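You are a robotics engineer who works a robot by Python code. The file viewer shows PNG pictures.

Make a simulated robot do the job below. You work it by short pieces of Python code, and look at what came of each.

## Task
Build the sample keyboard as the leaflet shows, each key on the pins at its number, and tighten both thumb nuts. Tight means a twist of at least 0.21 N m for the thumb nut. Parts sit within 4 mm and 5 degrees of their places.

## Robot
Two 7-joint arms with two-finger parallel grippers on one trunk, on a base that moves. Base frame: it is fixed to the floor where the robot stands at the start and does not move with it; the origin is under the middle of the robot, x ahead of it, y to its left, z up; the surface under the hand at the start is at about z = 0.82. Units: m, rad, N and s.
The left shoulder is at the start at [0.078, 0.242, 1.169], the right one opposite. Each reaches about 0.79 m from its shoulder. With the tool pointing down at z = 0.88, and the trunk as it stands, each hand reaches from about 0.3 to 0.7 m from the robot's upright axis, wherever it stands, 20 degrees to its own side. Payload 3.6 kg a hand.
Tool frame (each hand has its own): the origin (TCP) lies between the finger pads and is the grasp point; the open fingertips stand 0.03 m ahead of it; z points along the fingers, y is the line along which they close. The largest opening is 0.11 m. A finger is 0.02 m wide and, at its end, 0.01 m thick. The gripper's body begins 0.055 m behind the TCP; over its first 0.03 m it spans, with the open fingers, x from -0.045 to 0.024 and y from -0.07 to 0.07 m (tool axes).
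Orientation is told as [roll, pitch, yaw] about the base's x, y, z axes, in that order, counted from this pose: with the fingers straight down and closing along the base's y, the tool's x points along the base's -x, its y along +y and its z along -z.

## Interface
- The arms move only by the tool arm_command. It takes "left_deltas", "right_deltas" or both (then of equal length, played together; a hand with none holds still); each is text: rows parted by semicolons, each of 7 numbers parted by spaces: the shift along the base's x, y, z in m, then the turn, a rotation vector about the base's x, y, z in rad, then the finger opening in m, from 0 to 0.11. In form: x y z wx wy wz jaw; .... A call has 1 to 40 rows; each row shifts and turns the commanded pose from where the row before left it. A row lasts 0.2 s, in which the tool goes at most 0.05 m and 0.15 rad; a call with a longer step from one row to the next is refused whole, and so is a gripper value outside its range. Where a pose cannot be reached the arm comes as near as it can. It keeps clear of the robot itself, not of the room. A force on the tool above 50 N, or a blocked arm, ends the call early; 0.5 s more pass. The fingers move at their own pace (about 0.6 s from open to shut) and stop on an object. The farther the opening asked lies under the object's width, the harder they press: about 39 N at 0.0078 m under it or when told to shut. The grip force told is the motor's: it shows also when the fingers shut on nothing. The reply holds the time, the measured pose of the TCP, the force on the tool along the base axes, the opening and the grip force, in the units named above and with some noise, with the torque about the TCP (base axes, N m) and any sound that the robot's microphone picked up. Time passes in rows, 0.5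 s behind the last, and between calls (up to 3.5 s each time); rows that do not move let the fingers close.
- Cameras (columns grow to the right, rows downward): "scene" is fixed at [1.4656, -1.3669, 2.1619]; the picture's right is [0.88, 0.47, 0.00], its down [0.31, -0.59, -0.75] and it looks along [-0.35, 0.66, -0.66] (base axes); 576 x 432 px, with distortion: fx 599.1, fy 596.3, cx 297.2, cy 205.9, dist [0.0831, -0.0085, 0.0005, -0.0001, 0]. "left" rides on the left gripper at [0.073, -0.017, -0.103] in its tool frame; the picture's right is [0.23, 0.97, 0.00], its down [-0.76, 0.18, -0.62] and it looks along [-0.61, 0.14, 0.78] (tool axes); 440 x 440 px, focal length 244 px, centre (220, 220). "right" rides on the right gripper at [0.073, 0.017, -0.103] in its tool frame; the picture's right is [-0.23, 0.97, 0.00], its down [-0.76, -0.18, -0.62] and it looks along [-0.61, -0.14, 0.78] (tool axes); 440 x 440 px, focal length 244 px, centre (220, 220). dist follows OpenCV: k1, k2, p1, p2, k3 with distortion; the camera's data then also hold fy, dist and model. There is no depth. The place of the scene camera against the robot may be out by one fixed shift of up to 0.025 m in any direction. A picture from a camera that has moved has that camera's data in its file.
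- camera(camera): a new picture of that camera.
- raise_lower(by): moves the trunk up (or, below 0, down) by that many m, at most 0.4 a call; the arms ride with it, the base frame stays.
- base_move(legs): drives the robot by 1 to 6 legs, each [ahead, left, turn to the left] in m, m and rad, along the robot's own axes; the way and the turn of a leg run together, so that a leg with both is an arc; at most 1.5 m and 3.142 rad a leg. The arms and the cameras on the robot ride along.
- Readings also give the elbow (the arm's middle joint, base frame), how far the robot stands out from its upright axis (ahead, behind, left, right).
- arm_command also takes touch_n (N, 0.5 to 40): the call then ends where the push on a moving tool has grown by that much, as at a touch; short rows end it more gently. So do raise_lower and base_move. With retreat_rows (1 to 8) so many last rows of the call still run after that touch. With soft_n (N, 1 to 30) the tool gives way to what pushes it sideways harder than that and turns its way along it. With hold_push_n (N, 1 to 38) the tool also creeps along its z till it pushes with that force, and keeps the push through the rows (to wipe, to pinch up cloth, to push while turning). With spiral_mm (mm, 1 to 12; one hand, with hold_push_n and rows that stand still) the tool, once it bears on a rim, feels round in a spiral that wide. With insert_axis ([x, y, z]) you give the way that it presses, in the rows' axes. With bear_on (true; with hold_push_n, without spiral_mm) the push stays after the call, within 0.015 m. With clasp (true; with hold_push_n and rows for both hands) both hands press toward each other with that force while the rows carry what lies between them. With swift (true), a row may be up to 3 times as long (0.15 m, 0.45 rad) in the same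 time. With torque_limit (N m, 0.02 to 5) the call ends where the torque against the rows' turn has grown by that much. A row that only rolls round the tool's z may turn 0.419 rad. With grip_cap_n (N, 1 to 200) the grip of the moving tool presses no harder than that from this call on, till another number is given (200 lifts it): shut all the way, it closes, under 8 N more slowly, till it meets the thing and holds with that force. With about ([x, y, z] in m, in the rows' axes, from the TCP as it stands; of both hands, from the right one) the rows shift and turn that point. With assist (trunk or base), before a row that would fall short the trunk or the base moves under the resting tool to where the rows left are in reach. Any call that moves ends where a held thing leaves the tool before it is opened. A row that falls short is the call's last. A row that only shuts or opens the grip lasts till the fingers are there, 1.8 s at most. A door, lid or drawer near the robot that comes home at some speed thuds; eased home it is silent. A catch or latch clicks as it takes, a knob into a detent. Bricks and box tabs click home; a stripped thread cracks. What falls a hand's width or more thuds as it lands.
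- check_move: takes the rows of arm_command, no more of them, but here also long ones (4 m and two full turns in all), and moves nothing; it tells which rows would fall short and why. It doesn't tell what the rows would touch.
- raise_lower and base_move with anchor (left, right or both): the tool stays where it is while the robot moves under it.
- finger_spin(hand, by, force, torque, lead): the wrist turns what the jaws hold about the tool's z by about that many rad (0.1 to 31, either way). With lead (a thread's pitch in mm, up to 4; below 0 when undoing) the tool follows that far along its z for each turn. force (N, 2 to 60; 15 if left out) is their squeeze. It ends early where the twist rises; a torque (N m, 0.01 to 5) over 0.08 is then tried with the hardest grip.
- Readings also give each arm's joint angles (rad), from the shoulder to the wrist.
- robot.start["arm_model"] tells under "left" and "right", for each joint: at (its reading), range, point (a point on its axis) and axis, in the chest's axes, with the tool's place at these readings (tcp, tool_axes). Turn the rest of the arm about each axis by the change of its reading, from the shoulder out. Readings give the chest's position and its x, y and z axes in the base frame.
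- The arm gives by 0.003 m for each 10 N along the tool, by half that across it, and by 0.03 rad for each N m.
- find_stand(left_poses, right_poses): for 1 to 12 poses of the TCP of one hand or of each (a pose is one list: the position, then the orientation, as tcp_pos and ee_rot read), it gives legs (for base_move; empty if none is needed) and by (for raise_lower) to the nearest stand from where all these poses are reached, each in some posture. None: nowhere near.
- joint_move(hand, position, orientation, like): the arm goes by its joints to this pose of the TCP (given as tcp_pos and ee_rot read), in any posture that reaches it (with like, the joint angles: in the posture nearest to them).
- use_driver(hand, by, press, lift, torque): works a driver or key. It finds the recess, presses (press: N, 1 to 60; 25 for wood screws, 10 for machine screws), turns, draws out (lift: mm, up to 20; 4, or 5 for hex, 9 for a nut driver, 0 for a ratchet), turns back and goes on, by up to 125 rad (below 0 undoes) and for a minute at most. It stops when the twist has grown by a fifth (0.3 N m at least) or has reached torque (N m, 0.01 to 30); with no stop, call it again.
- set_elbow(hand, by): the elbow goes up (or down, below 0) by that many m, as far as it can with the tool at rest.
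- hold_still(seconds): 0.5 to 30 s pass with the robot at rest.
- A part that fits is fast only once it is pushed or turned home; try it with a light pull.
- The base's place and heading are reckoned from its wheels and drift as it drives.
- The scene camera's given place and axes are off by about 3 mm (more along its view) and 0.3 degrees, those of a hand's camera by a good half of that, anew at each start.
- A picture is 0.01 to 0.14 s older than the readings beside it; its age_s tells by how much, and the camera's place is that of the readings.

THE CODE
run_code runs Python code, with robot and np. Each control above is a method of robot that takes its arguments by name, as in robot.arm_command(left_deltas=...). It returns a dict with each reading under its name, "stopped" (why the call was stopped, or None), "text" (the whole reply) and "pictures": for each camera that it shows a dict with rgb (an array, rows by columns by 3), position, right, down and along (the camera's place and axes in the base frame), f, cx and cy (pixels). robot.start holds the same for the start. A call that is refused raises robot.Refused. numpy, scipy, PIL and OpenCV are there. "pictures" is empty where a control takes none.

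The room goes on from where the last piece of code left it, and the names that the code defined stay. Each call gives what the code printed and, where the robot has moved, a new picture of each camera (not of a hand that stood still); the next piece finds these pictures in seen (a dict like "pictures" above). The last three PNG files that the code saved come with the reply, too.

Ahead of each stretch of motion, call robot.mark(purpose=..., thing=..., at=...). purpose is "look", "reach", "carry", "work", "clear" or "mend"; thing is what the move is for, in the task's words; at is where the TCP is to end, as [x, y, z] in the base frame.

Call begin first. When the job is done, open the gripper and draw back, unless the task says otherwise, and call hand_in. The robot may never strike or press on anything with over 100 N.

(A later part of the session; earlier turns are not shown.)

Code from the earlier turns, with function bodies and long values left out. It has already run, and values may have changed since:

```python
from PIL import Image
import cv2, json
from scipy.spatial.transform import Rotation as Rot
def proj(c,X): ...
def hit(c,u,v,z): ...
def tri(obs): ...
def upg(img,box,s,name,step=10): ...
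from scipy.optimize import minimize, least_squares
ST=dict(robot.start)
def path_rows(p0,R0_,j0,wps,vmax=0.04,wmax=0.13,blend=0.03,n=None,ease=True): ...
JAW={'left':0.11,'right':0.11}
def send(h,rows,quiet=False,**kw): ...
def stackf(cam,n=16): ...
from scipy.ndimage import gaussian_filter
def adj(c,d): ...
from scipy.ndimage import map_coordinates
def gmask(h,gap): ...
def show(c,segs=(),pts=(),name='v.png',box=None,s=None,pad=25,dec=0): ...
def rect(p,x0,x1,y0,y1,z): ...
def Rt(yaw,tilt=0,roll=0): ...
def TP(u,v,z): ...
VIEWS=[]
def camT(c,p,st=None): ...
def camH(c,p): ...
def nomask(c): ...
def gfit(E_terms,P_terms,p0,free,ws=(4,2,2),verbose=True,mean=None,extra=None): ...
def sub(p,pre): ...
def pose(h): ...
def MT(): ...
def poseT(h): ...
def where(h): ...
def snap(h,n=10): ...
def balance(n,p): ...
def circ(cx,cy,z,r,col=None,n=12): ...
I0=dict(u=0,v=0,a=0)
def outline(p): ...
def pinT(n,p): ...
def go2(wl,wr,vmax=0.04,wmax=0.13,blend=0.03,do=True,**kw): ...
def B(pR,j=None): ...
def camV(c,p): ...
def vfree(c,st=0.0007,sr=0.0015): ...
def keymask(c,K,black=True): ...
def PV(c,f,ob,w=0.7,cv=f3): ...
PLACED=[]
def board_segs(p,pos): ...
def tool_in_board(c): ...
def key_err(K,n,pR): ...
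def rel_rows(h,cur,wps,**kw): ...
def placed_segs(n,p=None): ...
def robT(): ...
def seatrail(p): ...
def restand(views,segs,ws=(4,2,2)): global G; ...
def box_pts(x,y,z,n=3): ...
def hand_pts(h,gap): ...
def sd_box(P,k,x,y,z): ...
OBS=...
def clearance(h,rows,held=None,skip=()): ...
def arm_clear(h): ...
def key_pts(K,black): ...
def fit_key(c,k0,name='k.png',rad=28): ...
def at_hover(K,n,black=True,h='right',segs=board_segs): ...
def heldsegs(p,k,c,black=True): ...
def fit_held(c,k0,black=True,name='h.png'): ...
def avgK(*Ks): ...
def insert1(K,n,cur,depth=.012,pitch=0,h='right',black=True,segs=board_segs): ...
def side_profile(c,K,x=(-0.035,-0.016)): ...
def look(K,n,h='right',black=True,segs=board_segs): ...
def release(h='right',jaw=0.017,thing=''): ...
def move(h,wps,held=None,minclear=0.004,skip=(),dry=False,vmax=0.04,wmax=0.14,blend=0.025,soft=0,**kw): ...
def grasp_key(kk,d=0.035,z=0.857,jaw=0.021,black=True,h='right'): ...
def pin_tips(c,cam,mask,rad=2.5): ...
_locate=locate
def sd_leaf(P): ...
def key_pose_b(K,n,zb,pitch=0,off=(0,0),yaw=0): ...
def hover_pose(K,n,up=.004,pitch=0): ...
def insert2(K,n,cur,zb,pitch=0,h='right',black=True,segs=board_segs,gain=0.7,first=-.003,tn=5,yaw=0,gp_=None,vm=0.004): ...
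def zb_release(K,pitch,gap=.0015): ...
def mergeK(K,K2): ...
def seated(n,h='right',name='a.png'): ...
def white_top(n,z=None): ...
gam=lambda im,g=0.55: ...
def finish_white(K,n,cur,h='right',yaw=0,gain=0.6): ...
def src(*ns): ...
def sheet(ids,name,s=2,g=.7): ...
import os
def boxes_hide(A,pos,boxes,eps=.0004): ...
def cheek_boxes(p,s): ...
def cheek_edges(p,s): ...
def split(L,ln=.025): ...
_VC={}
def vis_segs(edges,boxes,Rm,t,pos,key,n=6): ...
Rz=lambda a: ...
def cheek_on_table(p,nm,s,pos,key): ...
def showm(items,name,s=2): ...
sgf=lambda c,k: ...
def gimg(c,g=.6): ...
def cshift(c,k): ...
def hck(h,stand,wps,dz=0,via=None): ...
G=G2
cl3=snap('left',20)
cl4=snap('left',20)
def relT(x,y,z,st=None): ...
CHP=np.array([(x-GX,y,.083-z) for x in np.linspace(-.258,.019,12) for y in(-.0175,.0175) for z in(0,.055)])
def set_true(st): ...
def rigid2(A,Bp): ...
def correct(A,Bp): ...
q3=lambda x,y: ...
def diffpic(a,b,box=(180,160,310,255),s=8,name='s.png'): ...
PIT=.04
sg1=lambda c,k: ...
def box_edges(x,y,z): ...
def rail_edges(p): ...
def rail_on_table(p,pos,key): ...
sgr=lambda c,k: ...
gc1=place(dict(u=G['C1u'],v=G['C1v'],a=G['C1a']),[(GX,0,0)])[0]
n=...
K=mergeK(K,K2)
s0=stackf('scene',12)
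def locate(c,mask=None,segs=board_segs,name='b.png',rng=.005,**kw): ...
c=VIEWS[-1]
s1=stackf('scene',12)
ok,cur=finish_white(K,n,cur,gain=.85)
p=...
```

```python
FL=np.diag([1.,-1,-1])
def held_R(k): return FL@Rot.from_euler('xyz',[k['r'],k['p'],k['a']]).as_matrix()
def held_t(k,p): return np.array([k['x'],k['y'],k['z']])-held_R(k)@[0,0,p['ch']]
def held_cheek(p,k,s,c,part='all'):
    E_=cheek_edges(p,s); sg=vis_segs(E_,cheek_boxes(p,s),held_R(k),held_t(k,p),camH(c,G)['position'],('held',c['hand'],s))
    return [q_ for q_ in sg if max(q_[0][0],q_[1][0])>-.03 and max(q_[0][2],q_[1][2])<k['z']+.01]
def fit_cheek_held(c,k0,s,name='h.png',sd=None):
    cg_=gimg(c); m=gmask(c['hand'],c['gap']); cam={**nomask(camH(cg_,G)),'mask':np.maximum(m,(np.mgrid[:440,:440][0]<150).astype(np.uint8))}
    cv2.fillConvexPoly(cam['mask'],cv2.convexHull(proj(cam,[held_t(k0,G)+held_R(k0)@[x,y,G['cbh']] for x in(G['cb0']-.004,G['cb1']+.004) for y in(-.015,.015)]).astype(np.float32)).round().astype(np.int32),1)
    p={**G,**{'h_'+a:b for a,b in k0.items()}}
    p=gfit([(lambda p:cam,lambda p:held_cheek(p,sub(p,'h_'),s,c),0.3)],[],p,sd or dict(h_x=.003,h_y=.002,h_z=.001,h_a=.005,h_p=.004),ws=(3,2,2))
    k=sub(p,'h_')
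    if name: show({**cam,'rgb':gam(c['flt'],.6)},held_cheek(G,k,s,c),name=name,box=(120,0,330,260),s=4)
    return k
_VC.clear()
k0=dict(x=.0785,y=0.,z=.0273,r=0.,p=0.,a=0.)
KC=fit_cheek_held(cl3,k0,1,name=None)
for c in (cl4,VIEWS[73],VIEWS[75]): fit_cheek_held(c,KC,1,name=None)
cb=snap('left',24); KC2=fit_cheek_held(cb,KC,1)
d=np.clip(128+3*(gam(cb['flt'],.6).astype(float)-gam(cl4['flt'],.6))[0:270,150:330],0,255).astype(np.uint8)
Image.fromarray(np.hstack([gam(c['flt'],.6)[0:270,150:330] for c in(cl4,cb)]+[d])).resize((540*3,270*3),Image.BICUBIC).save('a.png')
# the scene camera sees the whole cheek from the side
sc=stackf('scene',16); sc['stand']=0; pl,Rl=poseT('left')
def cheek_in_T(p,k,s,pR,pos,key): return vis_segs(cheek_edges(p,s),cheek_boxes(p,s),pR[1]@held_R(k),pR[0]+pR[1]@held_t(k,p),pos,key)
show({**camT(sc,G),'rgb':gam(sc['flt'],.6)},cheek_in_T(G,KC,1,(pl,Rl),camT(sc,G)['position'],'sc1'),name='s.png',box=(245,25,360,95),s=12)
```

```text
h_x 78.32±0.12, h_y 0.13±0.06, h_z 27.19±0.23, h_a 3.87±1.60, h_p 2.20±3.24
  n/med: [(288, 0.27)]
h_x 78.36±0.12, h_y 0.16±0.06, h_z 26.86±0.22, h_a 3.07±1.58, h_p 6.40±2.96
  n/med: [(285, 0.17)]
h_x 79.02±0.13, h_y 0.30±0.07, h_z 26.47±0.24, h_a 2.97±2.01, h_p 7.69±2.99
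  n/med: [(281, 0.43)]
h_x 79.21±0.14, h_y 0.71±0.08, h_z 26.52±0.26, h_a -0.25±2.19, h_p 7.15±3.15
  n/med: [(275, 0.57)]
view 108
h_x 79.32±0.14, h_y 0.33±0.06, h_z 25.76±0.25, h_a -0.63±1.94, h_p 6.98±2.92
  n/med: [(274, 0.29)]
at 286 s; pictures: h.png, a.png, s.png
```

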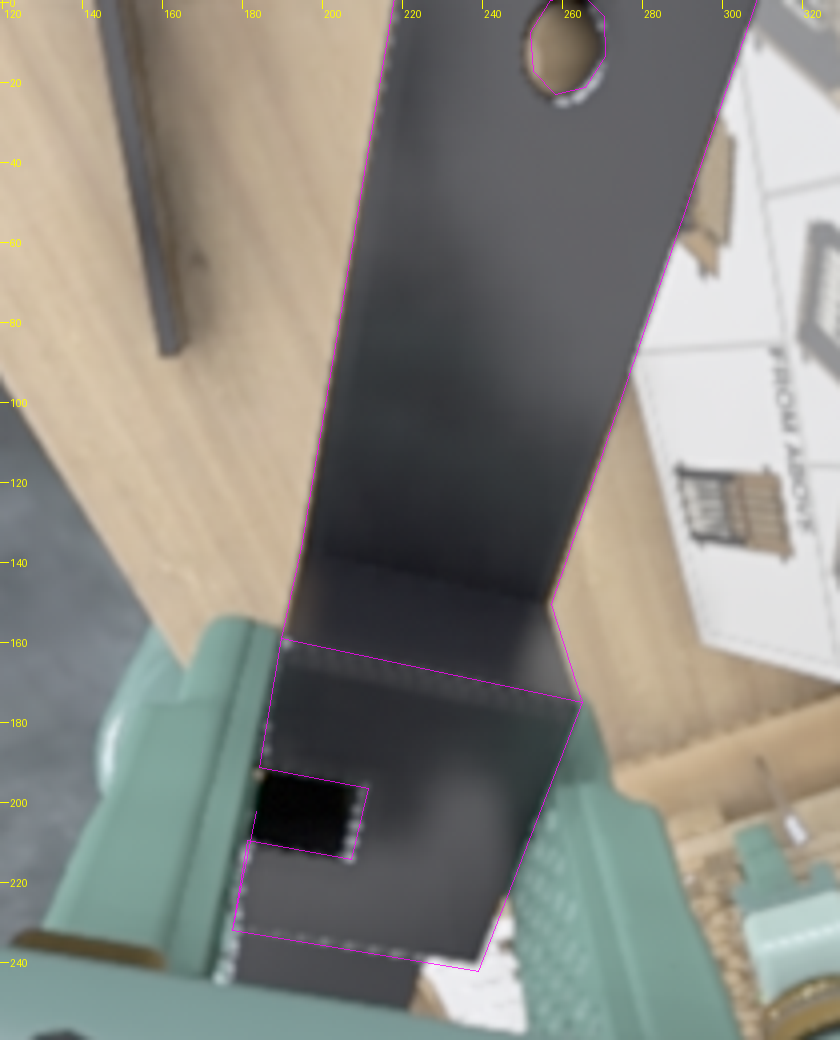

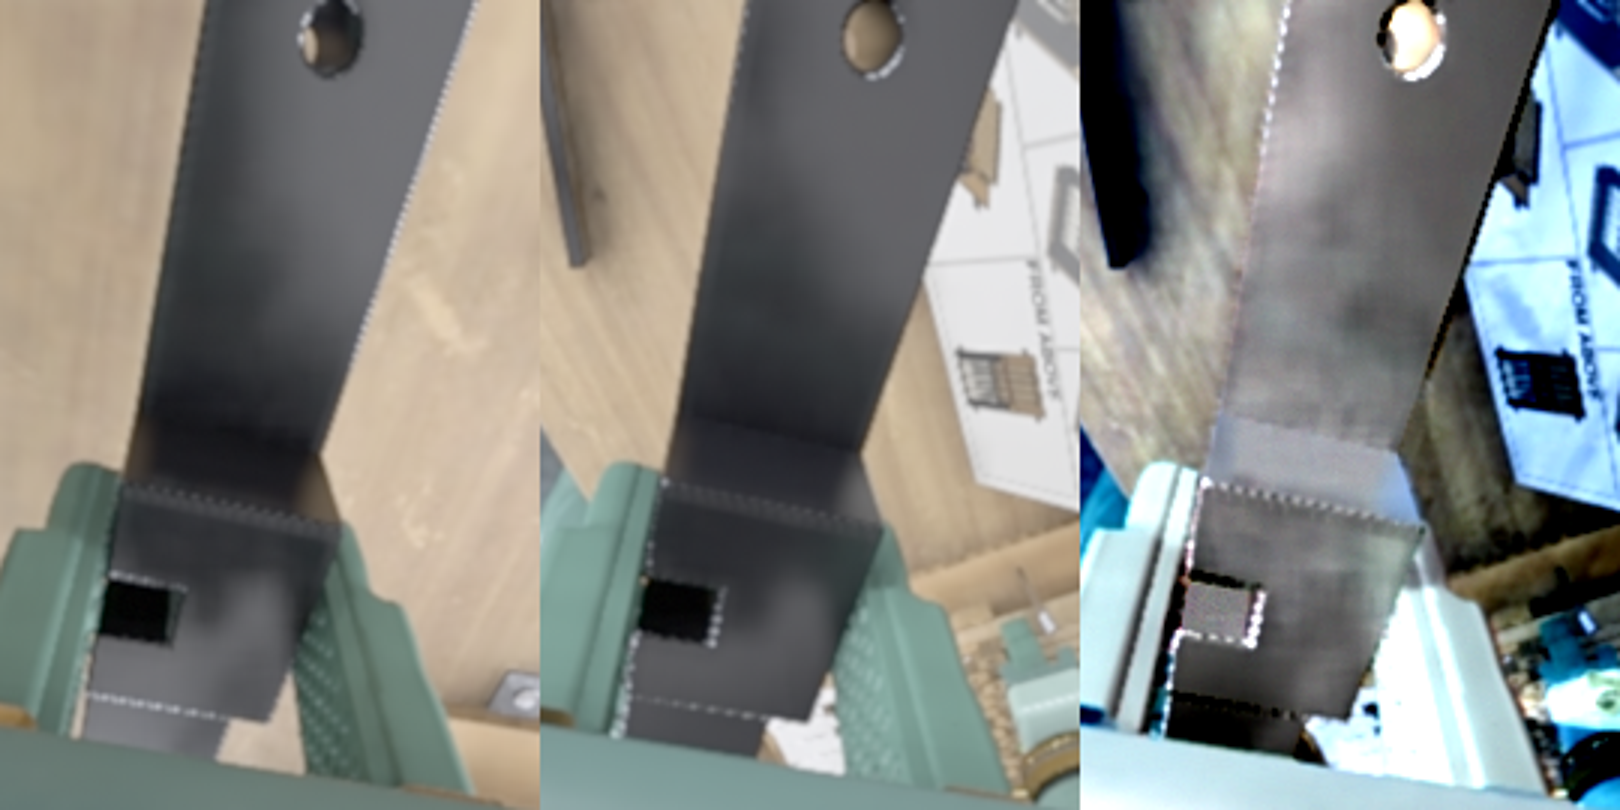

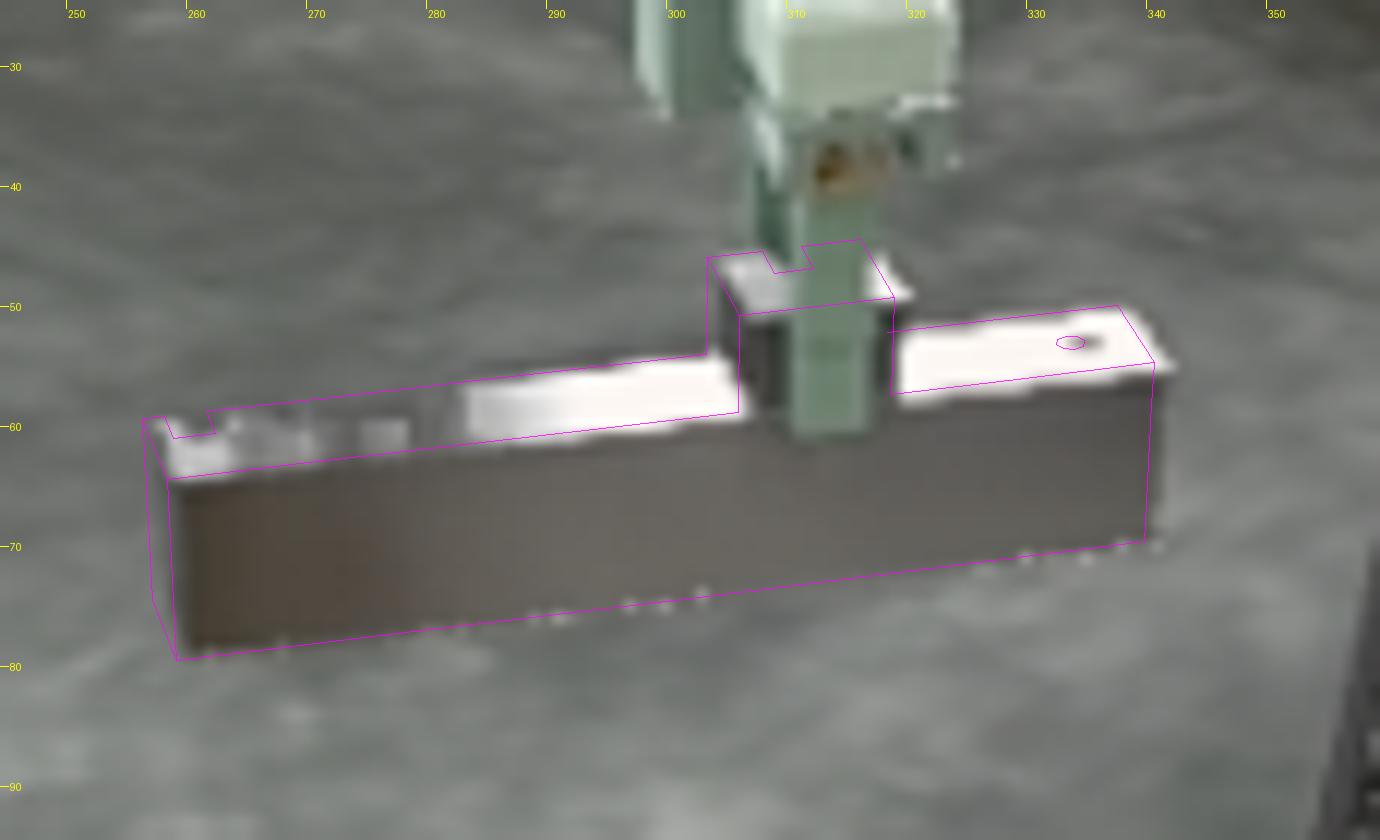

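```python
KC.update(p=.002,a=.002,z=.027)
def cheek_pose(k,holebot,yaw=0,pitch=0,roll=0):
    """tool pose (frame axes) that puts the hole's bottom at holebot; pitch>0 is front down"""
    Rc=Rot.from_euler('xyz',[roll,-pitch,yaw]).as_matrix(); R=Rc@held_R(k).T; return np.array(holebot)-R@held_t(k,G),R
def both(wl,wr,hl=None,hr=None,skl=(),skr=(),blend=.015,minclear=.004,dry=False,**kw):
    pl,Rl=pose('left'); p_,R_=pose('right')
    N=max(len(path_rows(pl,Rl,JAW['left'],wl,.04,.14,blend)),len(path_rows(p_,R_,JAW['right'],wr,.04,.14,blend)))
    d1=clearance('left',path_rows(pl,Rl,JAW['left'],wl,.04,.14,blend,n=N),hl,skl); d2=clearance('right',path_rows(p_,R_,JAW['right'],wr,.04,.14,blend,n=N),hr,skr)
    r=go2(wl,wr,vmax=.04,wmax=.14,blend=blend,do=min(d1,d2)>minclear and not dry,**kw)
    if r is None: print('NOT MOVED')
    else: arm_clear('left'); arm_clear('right')
    return r
st=robT(); set_true((st[0]+.0003,st[1]+.001,st[2]))
v1=cheek_pose(KC,(.272,-.048,.932)); a1=G['C1a']
wl=[(TP(.195,.12,1.10),Rt(-2.9),0),(TP(v1[0][0],v1[0][1]+.03,1.03),B(v1)[1],0),B(v1,0)]
wr=[(TP(p[0],p[1],.975),Rt(0),.018),(TP(.22,-.17,1.0),Rt(-1.3),.04),(TP(gc1[0],gc1[1]+.02,.985),Rt(a1-np.pi+.1),.058),(TP(gc1[0],gc1[1],.952),Rt(a1-np.pi),.058)]
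robot.mark(purpose='carry',thing='right cheek',at=TP(.182,-.102,.913).tolist())
r=both(wl,wr,hl=CHP,skr=('pins','keys'))
if r:
    where('left'); where('right'); L1=snap('left',32); R1=snap('right',16); _VC.clear()
    show({**camT(L1,G),'rgb':gam(L1['flt'],.8)},outline(G)+circ(.26,-.1021,.913,.003)+[s_ for m in PLACED for s_ in placed_segs(m)[:4]],name='a.png',box=(0,0,440,290),s=3)
    showm([(camT(R1,G),sg1(R1,'r1')(G),(90,0,330,280),4)],'b.png'); os.remove('_t.png')
```

```text
clear(mm,row): {'held-studR': (37, 24), 'held-pins': (43, 24), 'held-keys': (41, 24), 'held-torso': (31, 19)}
clear(mm,row): {'hand-studL': (9, 1), 'hand-studR': (49, 9), 'hand-C1b': (28, 24)}
24 every row is in reach
left t 291.1 pos [0.5395, -0.1484, 1.0136] rot [0.006, 0.0, 2.795] F [-0.4, 0.2, -2.9] T [-0.03, -0.09, -0.01] gap 0.0358 grip 39.0 stopped: None
    left joints allow a turn about the tool's z of: [2.269, -4.887] | right joints allow a turn about the tool's z of: [3.316, -3.142] | stops so far: 1, the hardest at 63 N
right t 291.1 pos [0.4115, -0.461, 0.951] rot [-0.003, 0.0, 3.089] F [0.3, -0.2, 0.6] T [-0.05, -0.04, -0.02] gap 0.057 grip 0.0 stopped: None
    left joints allow a turn about the tool's z of: [2.269, -4.887] | right joints allow a turn about the tool's z of: [3.316, -3.142] | stops so far: 1, the hardest at 63 N
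elbow [0.13 0.23 1.22] arm axis to leaflet 0.282 q [1.545, 0.209, -1.587, 1.702, 2.042, -1.868, -1.114]
elbow [-0.02 -0.58  1.21] arm axis to leaflet 0.611 q [1.234, 1.262, -1.454, 2.063, -2.318, 1.642, 0.086]
left T pos [ 194.8  -47.2 1013.3] rpy [    6.1     1.8 -3141.1]
right T pos [ 178.  -384.8  950.9] rpy [   -2.9    -0.  -2848.8]
view 109
view 110
at 291 s; pictures: scene, right, left, a.png, b.png
```

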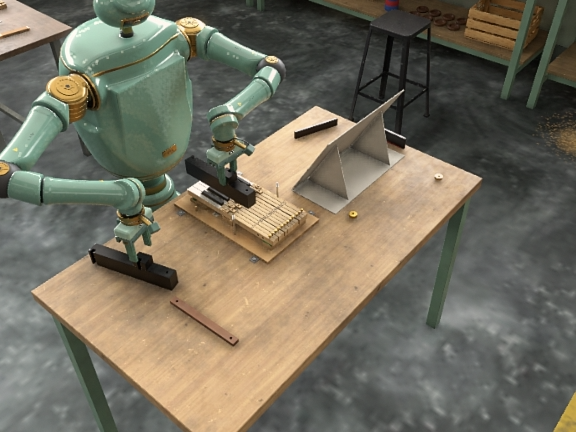

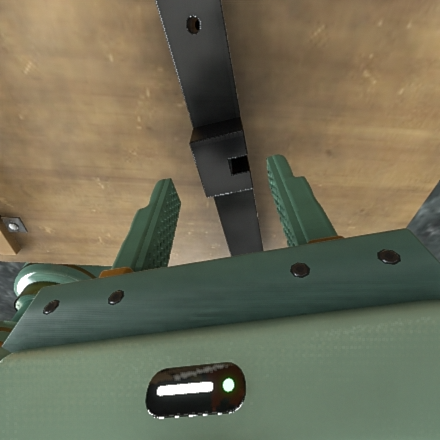

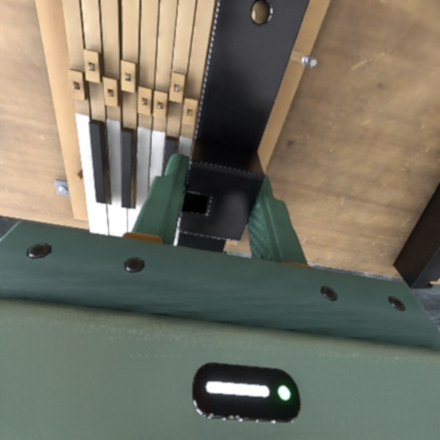

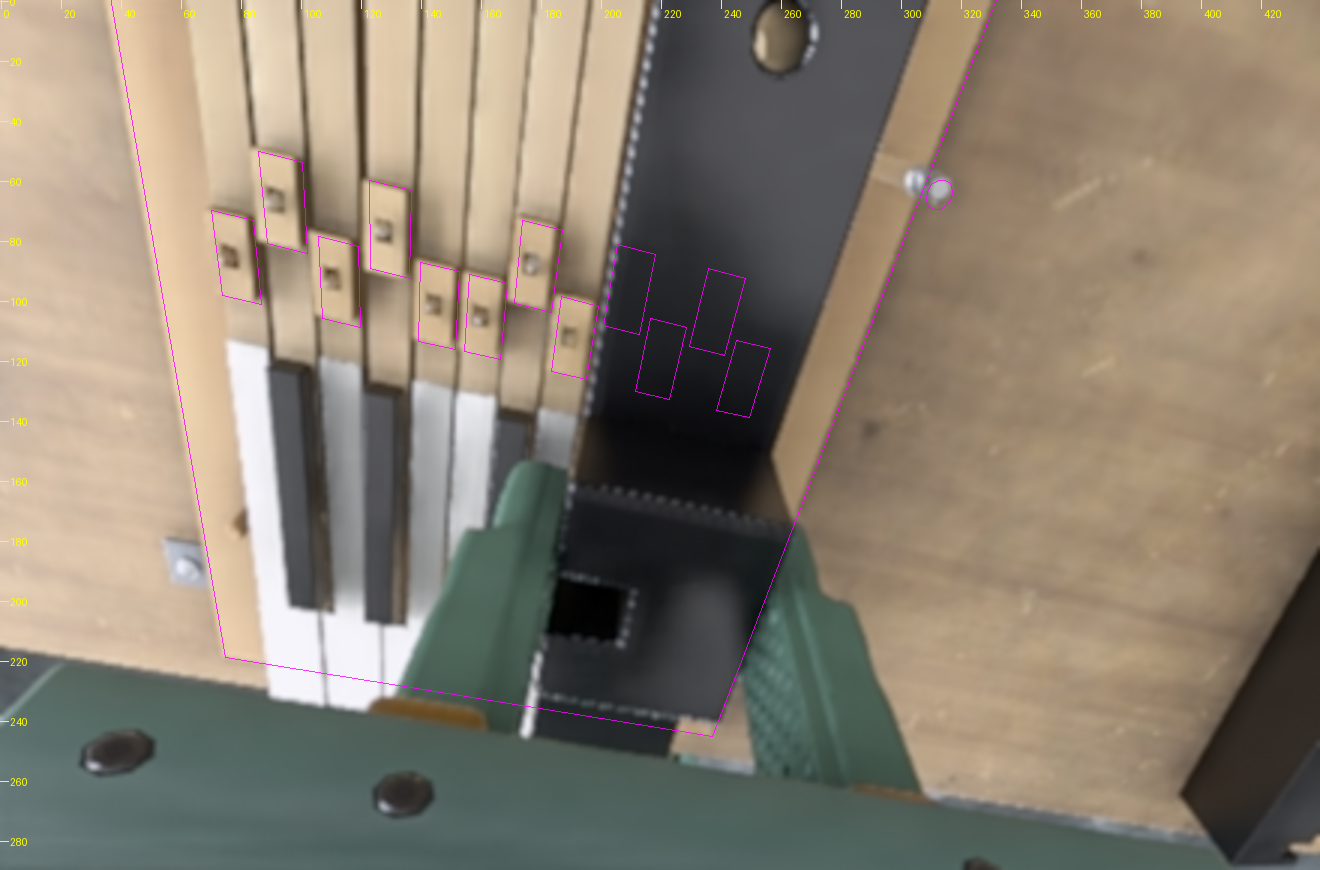

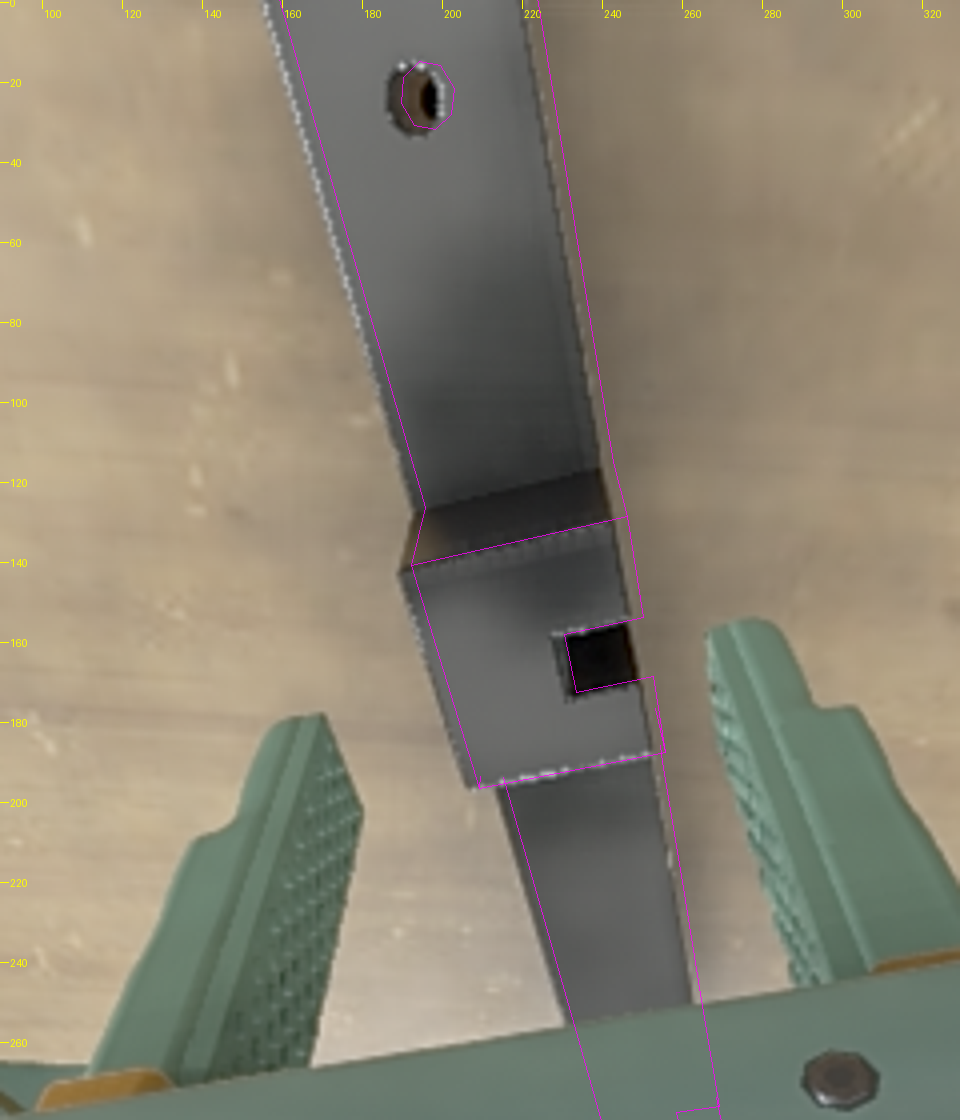

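```python
def cheekmask(c,k,s):
    cam=camH(c,G); m=gmask(c['hand'],c['gap'])
    for b in cheek_boxes(G,s):
        P_=np.array([held_t(k,G)+held_R(k)@[x,y,z] for x in(max(b[0][0],-.16),b[0][1]) for y in(b[1][0]-.0012,b[1][1]+.0012) for z in b[2]]) if b[0][1]>-.16 else None
        if P_ is not None: cv2.fillConvexPoly(m,cv2.convexHull(proj(cam,P_).astype(np.float32)).round().astype(np.int32),0)
    return m
def slots(p,ns=range(1,13)): return [s for n_ in ns for s in rect(dict(u=balance(n_,p)[0],v=balance(n_,p)[1],a=0),-.0111,.0111,-.0055,.0055,.8808)]
def edges_far(p): return [((u0,s*p['W'],p['zb']),(u0+.07,s*p['W'],p['zb'])) for s in(-1,1) for u0 in np.arange(0.0,.41,.07)]
def ref_fit(c,mask,stud,name='a.png'):
    cb_={**c,'mask':mask}; fr=vfree(c,.003,.002); p={**G,**{k:0. for k in fr},'du_':0.,'dv_':0.,'sr_':.003}
    f=lambda p:edges_far(p)+slots(p)
    p=gfit([(lambda p:camV(cb_,p),f,.2)],[],p,fr,ws=(3,2,2))
    for k in fr: G[k]=p[k]
    cam=camV(c,G); f2=lambda p:circ(.26+p['du_'],stud*.1021+p['dv_'],.9131,p['sr_'],n=10)
    p=gfit([(lambda p:nomask(cam),f2,.4)],[],p,dict(du_=.002,dv_=.002,sr_=.0005),ws=(2,1.5))
    uv=proj(cam,[.26,stud*.1021,.913])[0].astype(int)
    showm([(cam,f(G),(30,0,350,250),4),(cam,f2(p),(uv[0]-25,max(0,uv[1]-20),uv[0]+15,max(0,uv[1]-20)+40),14)],name); os.remove('_t.png')
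    return np.array([.26+p['du_'],stud*.1021+p['dv_']])
L1['mask2']=cheekmask(L1,KC,1); SR_=ref_fit(L1,L1['mask2'],-1); print(SR_)
```

```text
V109tx -0.23±0.48, V109ty -2.06±0.38, V109tz -0.55±0.30, V109rx 1.79±1.27, V109ry 0.60±1.79, V109rz -0.62±1.37
  n/med: [(490, 0.16)]
du_ 0.38±0.34, dv_ 0.25±0.25, sr_ 3.04±0.19
  n/med: [(10, 0.17)]
[ 0.26037844 -0.10185162]
at 291 s; pictures: a.png
```

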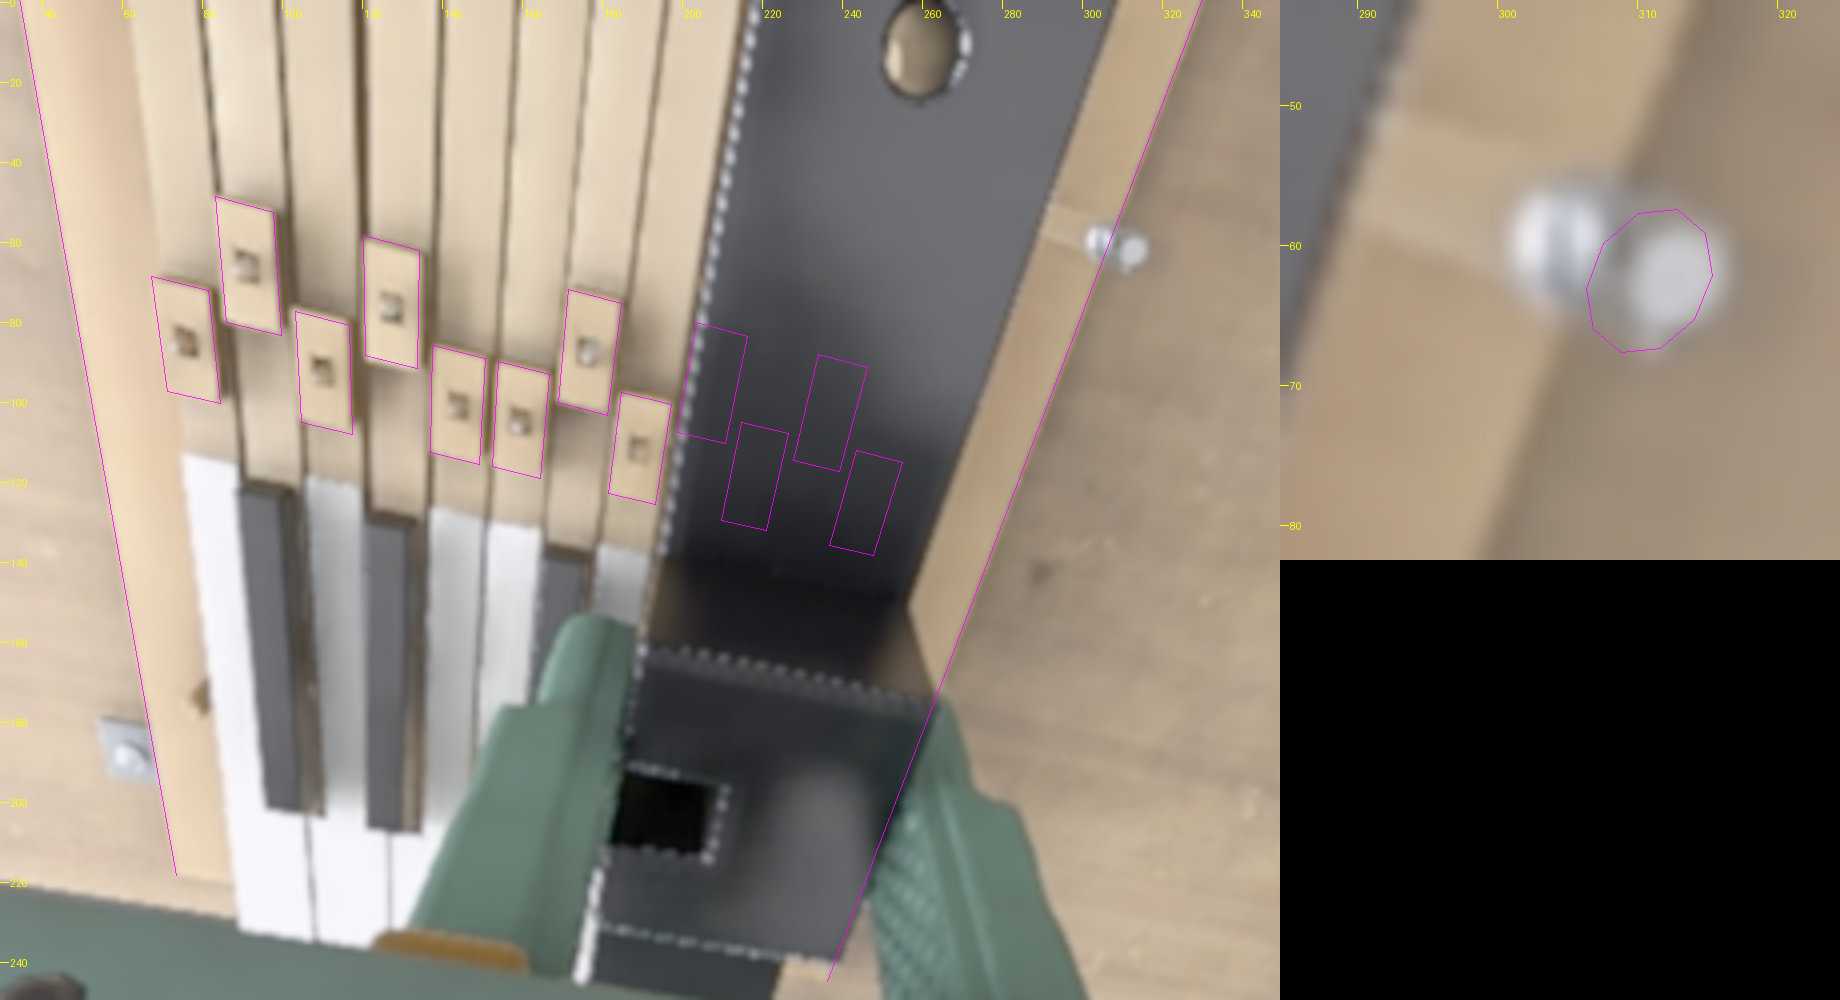

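```python
def stud_segs(p,s,pos,parts='tsb'):
    c=np.array([p['su%d'%(s>0)],s*p['sv%d'%(s>0)]]); d=pos[:2]-c; D=np.linalg.norm(d); d=d/D; n_=np.array([-d[1],d[0]]); r=p['str']; L=[]
    if 't' in parts: L+=circ(*c,p['stz'],p['stt'],n=10)
    if 's' in parts:
        for sg in(-1,1):
            e=c+r*(d*r/D+sg*n_*np.sqrt(1-(r/D)**2)); L+=[(np.r_[e,p['stz']-.015],np.r_[e,p['stz']-.002])]
            if 'b' in parts: L+=[(np.r_[e,.875],np.r_[e,p['stz']-.022])]
    return L
G.update(su0=.26,su1=.26,sv0=.1021,sv1=.1021,stz=.9131,stt=.0025,str=.003)
its=[]
for i,s in((79,1),(85,1),(88,1),(103,1),(106,1),(85,-1),(88,-1),(92,-1),(95,-1),(60,-1)):
    c=VIEWS[i]; cam=camV(c,G); uv=proj(cam,[.26,s*.1021,.906])[0].astype(int); x0=int(np.clip(uv[0]-22,0,396)); its.append((cam,stud_segs(G,s,cam['position']),(x0,uv[1]-22,x0+44,uv[1]+22),8))
showm(its[:5],'a.png'); showm(its[5:],'b.png'); os.remove('_t.png')
```

```text
at 291 s; pictures: a.png, b.png
```

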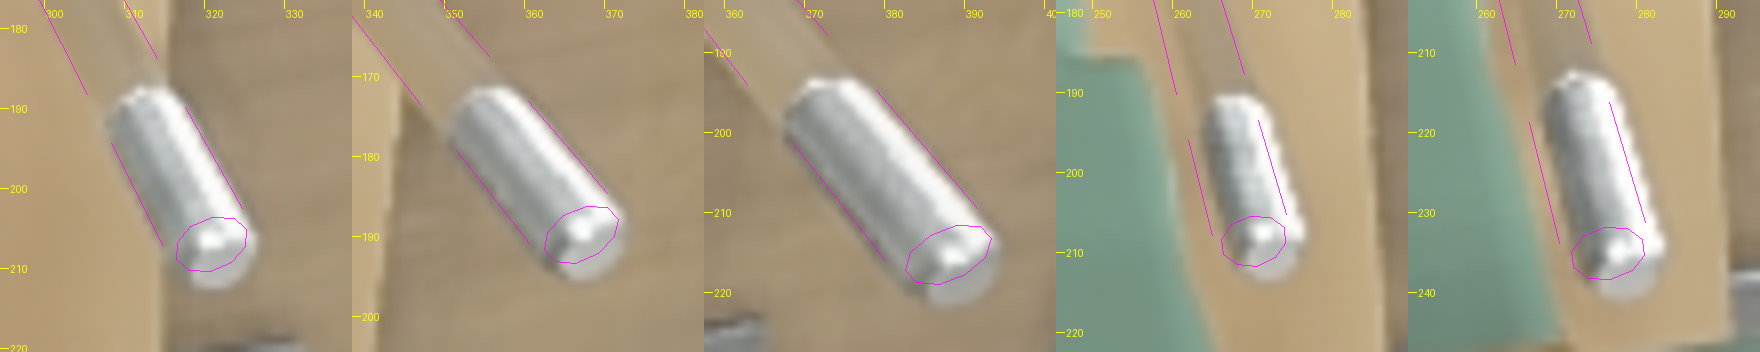

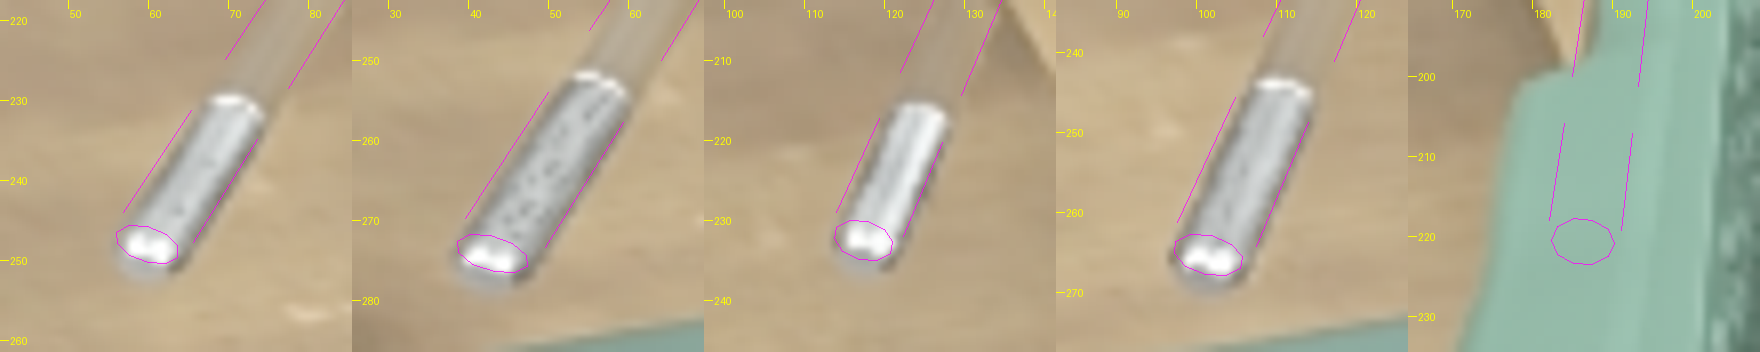

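```python
cv_=lambda i:camV(VIEWS[i],G)
print(tri([(cv_(79),321.2,209.8),(cv_(85),368.0,192.5),(cv_(88),389.3,218.3),(cv_(103),271.7,211.0),(cv_(106),278.3,237.7)]))
print(tri([(cv_(85),59.3,250.7),(cv_(88),42.5,277),(cv_(92),117.3,235.2),(cv_(95),101.3,268.3),(cv_(109),312.7,62.5)]))
tt=[]
for i,s in((79,1),(85,1),(88,1),(103,1),(106,1),(77,1),(92,1),(85,-1),(88,-1),(92,-1),(95,-1),(84,-1),(77,-1)):
    cam=cv_(i); tt.append(((lambda p,cam=cam:cam),(lambda p,cam=cam,s=s:stud_segs(p,s,cam['position'],'s')),.3))
G2=gfit(tt,[],{**G,'stz':.915},dict(su0=.002,su1=.002,sv0=.002,sv1=.002,str=.0005),ws=(3,2))
for z in(.913,.914,.915,.916): print(z,hit(cv_(109),312.7,62.5,z).round(4))
```

```text
(array([0.2618751 , 0.10271428, 0.9133995 ]), [array([ 0.9, -0.2]), array([-0.,  0.]), array([-0.5, -0.1]), array([-0.2,  0.1]), array([-0.3,  0.1])])
(array([ 0.26090384, -0.10232786,  0.91465882]), [array([ 0.1, -0.1]), array([-0.1,  0.2]), array([-0.2, -0.2]), array([-0.2,  0.1]), array([-0.2, -0.3])])
su0 261.74±0.68, su1 260.07±0.44, sv0 103.15±0.92, sv1 102.22±0.33, str 2.54±0.07
  n/med: [(13, 0.46), (14, 0.27), (17, 0.18), (0, 0), (0, 0), (5, 0.37), (16, 0.16), (14, 1.35), (10, 0.47), (12, 0.83), (10, 1.14), (14, 1.14), (10, 0.14)]
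0.913 [ 0.2608 -0.1031  0.913 ]
0.914 [ 0.2608 -0.1027  0.914 ]
0.915 [ 0.2608 -0.1024  0.915 ]
0.916 [ 0.2608 -0.102   0.916 ]
at 291 s; pictures: none, as the robot has not moved
```

```python
G.update(su=.2608,sv=.1023,sz=.9147); STUD=lambda s:np.array([G['su'],s*G['sv']]); DOW=lambda s:np.array([.085,s*G['sv']])
for k_,s in(('studL',1),('studR',-1)): OBS[k_]=(I0,(.2578,.2638),tuple(sorted((s*.0993,s*.1053))),(.82,.915))
def cheek_err(k,cur,side):
    R=cur[1]@held_R(k); hb=cur[0]+cur[1]@held_t(k,G); dw=hb+R@[DOW(side)[0]-G['su'],0,0]
    print('hole bottom off stud',((hb[:2]-STUD(side))*1000).round(2),'z',round(hb[2]*1000,1),'| off dowel',((dw[:2]-DOW(side))*1000).round(2),'z',round(dw[2]*1000,1),'| rpy',(Rot.from_matrix(R).as_euler('xyz')*1000).round(1)); return hb,R
def loc_cheek(h,k,s,name='a.png',n=20,extra=None):
    c=snap(h,n); m=cheekmask(c,k,s); cb_={**c,'mask':m}; fr=vfree(c,.003,.002); p={**G,**{k_:0. for k_ in fr}}
    p.update({'V%d'%c['id']+a:VOFF[h][j] for j,a in enumerate(('tx','ty','tz'))})
    camk=camV(c,p); mk=np.ones((440,440),np.uint8)
    for n_ in(1,12): PL=PLACED
    far=[e for e in edges_far(G) if not boxes_hide((np.array(e[0])+e[1])/2,camk['position'],[((.02,.41),(-.083,.083),(.85,.878))])[0]]
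    f=lambda p:far+slots(p)+(extra(p,camk['position']) if extra else [])
    p=gfit([(lambda p:camV(cb_,p),f,.2)],[],p,fr,ws=(4,3,2,2),mean={k_:0. for k_ in fr})
    for k_ in fr: G[k_]=p[k_]
    cam=camV(c,G); show({**cam,'rgb':gam(c['flt'],.8)},f(G)+held_T(k,s,c),name=name,box=(0,0,440,270),s=3)
    cur=tool_in_board(c); cheek_err(k,cur,-s)
    print('force',(MT()@np.array(ST[h+'_wrist_force'])).round(1),'torque',(MT()@np.array(ST[h+'_torque'])).round(2)); return cur
def held_T(k,s,c):
    t,R=tool_in_board(c); return [(t+R@a,t+R@b) for a,b in held_cheek(G,k,s,c)]
VOFF={'left':[0,-.002,-.0005],'right':[0,0,0]}
cur=tool_in_board(L1); cheek_err(KC,cur,-1)
w=cheek_pose(KC,(*STUD(-1),.9195)); wm=(w[0]+[.002,.008,.008],w[1])
r=send('left',rel_rows('left',cur,[(*wm,0),(*w,0)],vmax=.015,blend=.004))
cur=loc_cheek('left',KC,1)
```

```text
hole bottom off stud [12.03 52.8 ] z 931.2 | off dowel [12.04 52.46] z 931.4 | rpy [-4.3  0.8  1.9]
left t 292.6 pos [0.511, -0.1939, 1.0017] rot [-0.005, 0.003, 2.789] F [-1.0, -0.1, -3.1] T [-0.06, -0.12, -0.01] gap 0.0358 grip 39.0 stopped: None
    left joints allow a turn about the tool's z of: [2.094, -4.887] | stops so far: 1, the hardest at 63 N
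view 111
V111tx 0.51±0.47, V111ty -2.20±0.37, V111tz -2.36±0.52, V111rx 1.03±1.75, V111ry 1.37±1.80, V111rz -1.03±1.46
  n/med: [(509, 0.34)]
hole bottom off stud [-0.41  1.28] z 918.2 | off dowel [-0.41  1.86] z 918.0 | rpy [ 8.2 -1.4 -3.3]
force [-0.9 -0.4 -3.1] torque [-0.02 -0.13 -0.01]
at 293 s; pictures: scene, left, a.png
```

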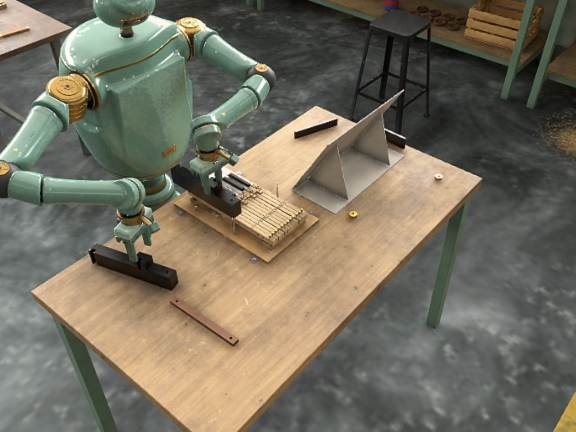

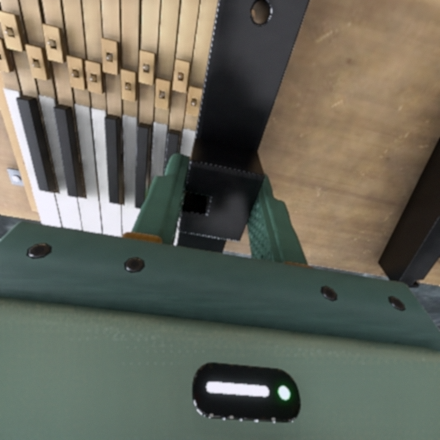

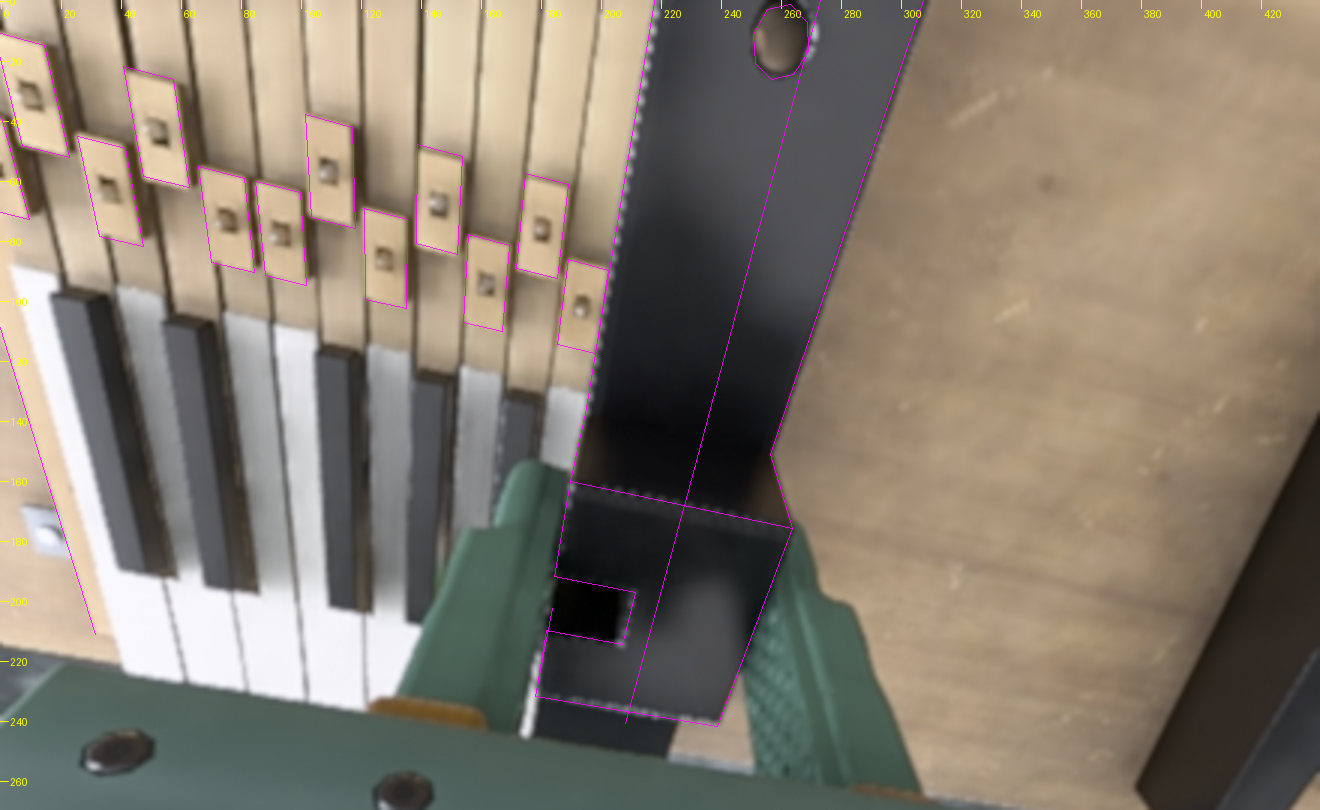

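```python
def plane_pts(ur,vr,z,res=.001): return np.array(np.meshgrid(np.arange(*ur,res),np.arange(*vr,res),[z],indexing='ij'))[...,0].transpose(1,2,0)
def ortho_hp(c,cam,X,mask,s1=1.0,s2=6):
    uv=proj(cam,X.reshape(-1,3)); ok=(uv.min(1)>2)&(uv.max(1)<437); ui=np.clip(uv,0,439).round().astype(int); ok&=mask[ui[:,1],ui[:,0]]>0
    if 'lg' not in c: c['lg']=np.log(c['flt'].mean(2)+8)
    I=map_coordinates(c['lg'],[np.clip(uv[:,1],0,439),np.clip(uv[:,0],0,439)],order=1).reshape(X.shape[:2]); return I,ok.reshape(X.shape[:2])
def hp(I,w,s1=1.0,s2=5):
    f=lambda s:gaussian_filter(I*w,s)/np.maximum(gaussian_filter(w*1.,s),1e-3); return f(s1)-f(s2)
def unhidden(X,pos,boxes): return ~boxes_hide(X.reshape(-1,3),pos,boxes).reshape(X.shape[:2])
def photo_align(ref,c,planes,mref,mc,boxes=(),sig=.012,st=.003,sr=.0015,name=None):
    camr=camV(ref,G); ks=list(vfree(c)); x=np.array([G.get(k_,0.) for k_ in ks]); D=[]
    from scipy.ndimage import binary_erosion
    for X in planes:
        I,ok=ortho_hp(ref,camr,X,mref); cam=camV(c,G); _,ok2=ortho_hp(c,cam,X,mc)
        w=binary_erosion(ok&ok2&unhidden(X,camr['position'],boxes)&unhidden(X,cam['position'],boxes),iterations=3); D.append((X,w,hp(I,w)))
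    sd=np.array([st]*3+[sr]*3); one=np.ones((440,440),np.uint8)
    def imgs(x):
        cam=camV(c,{**G,**dict(zip(ks,x))}); return [(hp(ortho_hp(c,cam,X,one)[0],w),A,w) for X,w,A in D]
    def rs(x):
        out=[]
        for Bq,A,w in imgs(x):
            e=(Bq-A)[w][::2]/sig; out.append(.25*np.sign(e)*np.sqrt(2*(np.sqrt(1+e*e)-1)))
        return np.concatenate(out+[x/sd])
    s=least_squares(rs,x,x_scale=sd,diff_step=None,jac=lambda x:np.array([(rs(x+e)-rs(x-e))/2e-4 for e in np.eye(6)*1e-4]).T,max_nfev=15); x=s.x
    print('photo',(x*1000).round(2),'±',(np.sqrt(np.diag(np.linalg.inv(s.jac.T@s.jac)))*1000).round(2),'n',[int(d[1].sum()) for d in D],'ncc',[round(float(np.corrcoef(Bq[w],A[w])[0,1]),2) for Bq,A,w in imgs(x) if w.sum()>50])
    if name:
        Bq,A,w=imgs(x)[0]; im=np.clip(128+900*np.hstack([A*w,Bq*w,(Bq-A)*w]),0,255).astype(np.uint8); Image.fromarray(im).resize((im.shape[1]*2,im.shape[0]*2)).save(name)
    return dict(zip(ks,map(float,x)))
L2=VIEWS[-1]; Gedge={k_:G[k_] for k_ in vfree(L2)}
TBX=[((0,.42),(-.14,.14),(.8,.833)),((.25,.27),(-.112,-.093),(.8,.917)),((-.02,.29),(-.47,-.33),(.8,.905))]
TR=plane_pts((-.015,.36),(-.36,-.14),.819)
d=photo_align(L1,L2,[TR],L1['mask2'],cheekmask(L2,KC,1),TBX,name='a.png'); G.update(d); cheek_err(KC,tool_in_board(L2),-1)
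KT=plane_pts((.232,.30),(-.08,.08),.876,.0007); KW=plane_pts((.168,.186),(-.08,.08),.8765,.0007)
d=photo_align(L1,L2,[TR,KT],L1['mask2'],cheekmask(L2,KC,1),TBX[1:2]); G.update(d); cheek_err(KC,tool_in_board(L2),-1)
upg(gam(L2['flt'],.6),(240,0,285,35),20,'b.png',5)
```

```text
photo [ 0.54 -2.19 -0.42 -0.17 -0.13 -0.15] ± [0.4  0.39 0.41 1.33 1.24 0.84] n [33139] ncc [0.97]
hole bottom off stud [-0.1   1.07] z 920.2 | off dowel [-0.1  1.5] z 919.7 | rpy [ 7.  -2.9 -2.5]
photo [ 0.75 -2.47 -0.69  0.14  0.55 -0.61] ± [0.31 0.12 0.1  0.39 0.97 0.59] n [39058, 1366] ncc [0.97, 0.98]
hole bottom off stud [-0.02  0.84] z 919.9 | off dowel [-0.02  1.35] z 919.5 | rpy [ 7.3 -2.2 -2.9]
at 293 s; pictures: a.png, b.png
```

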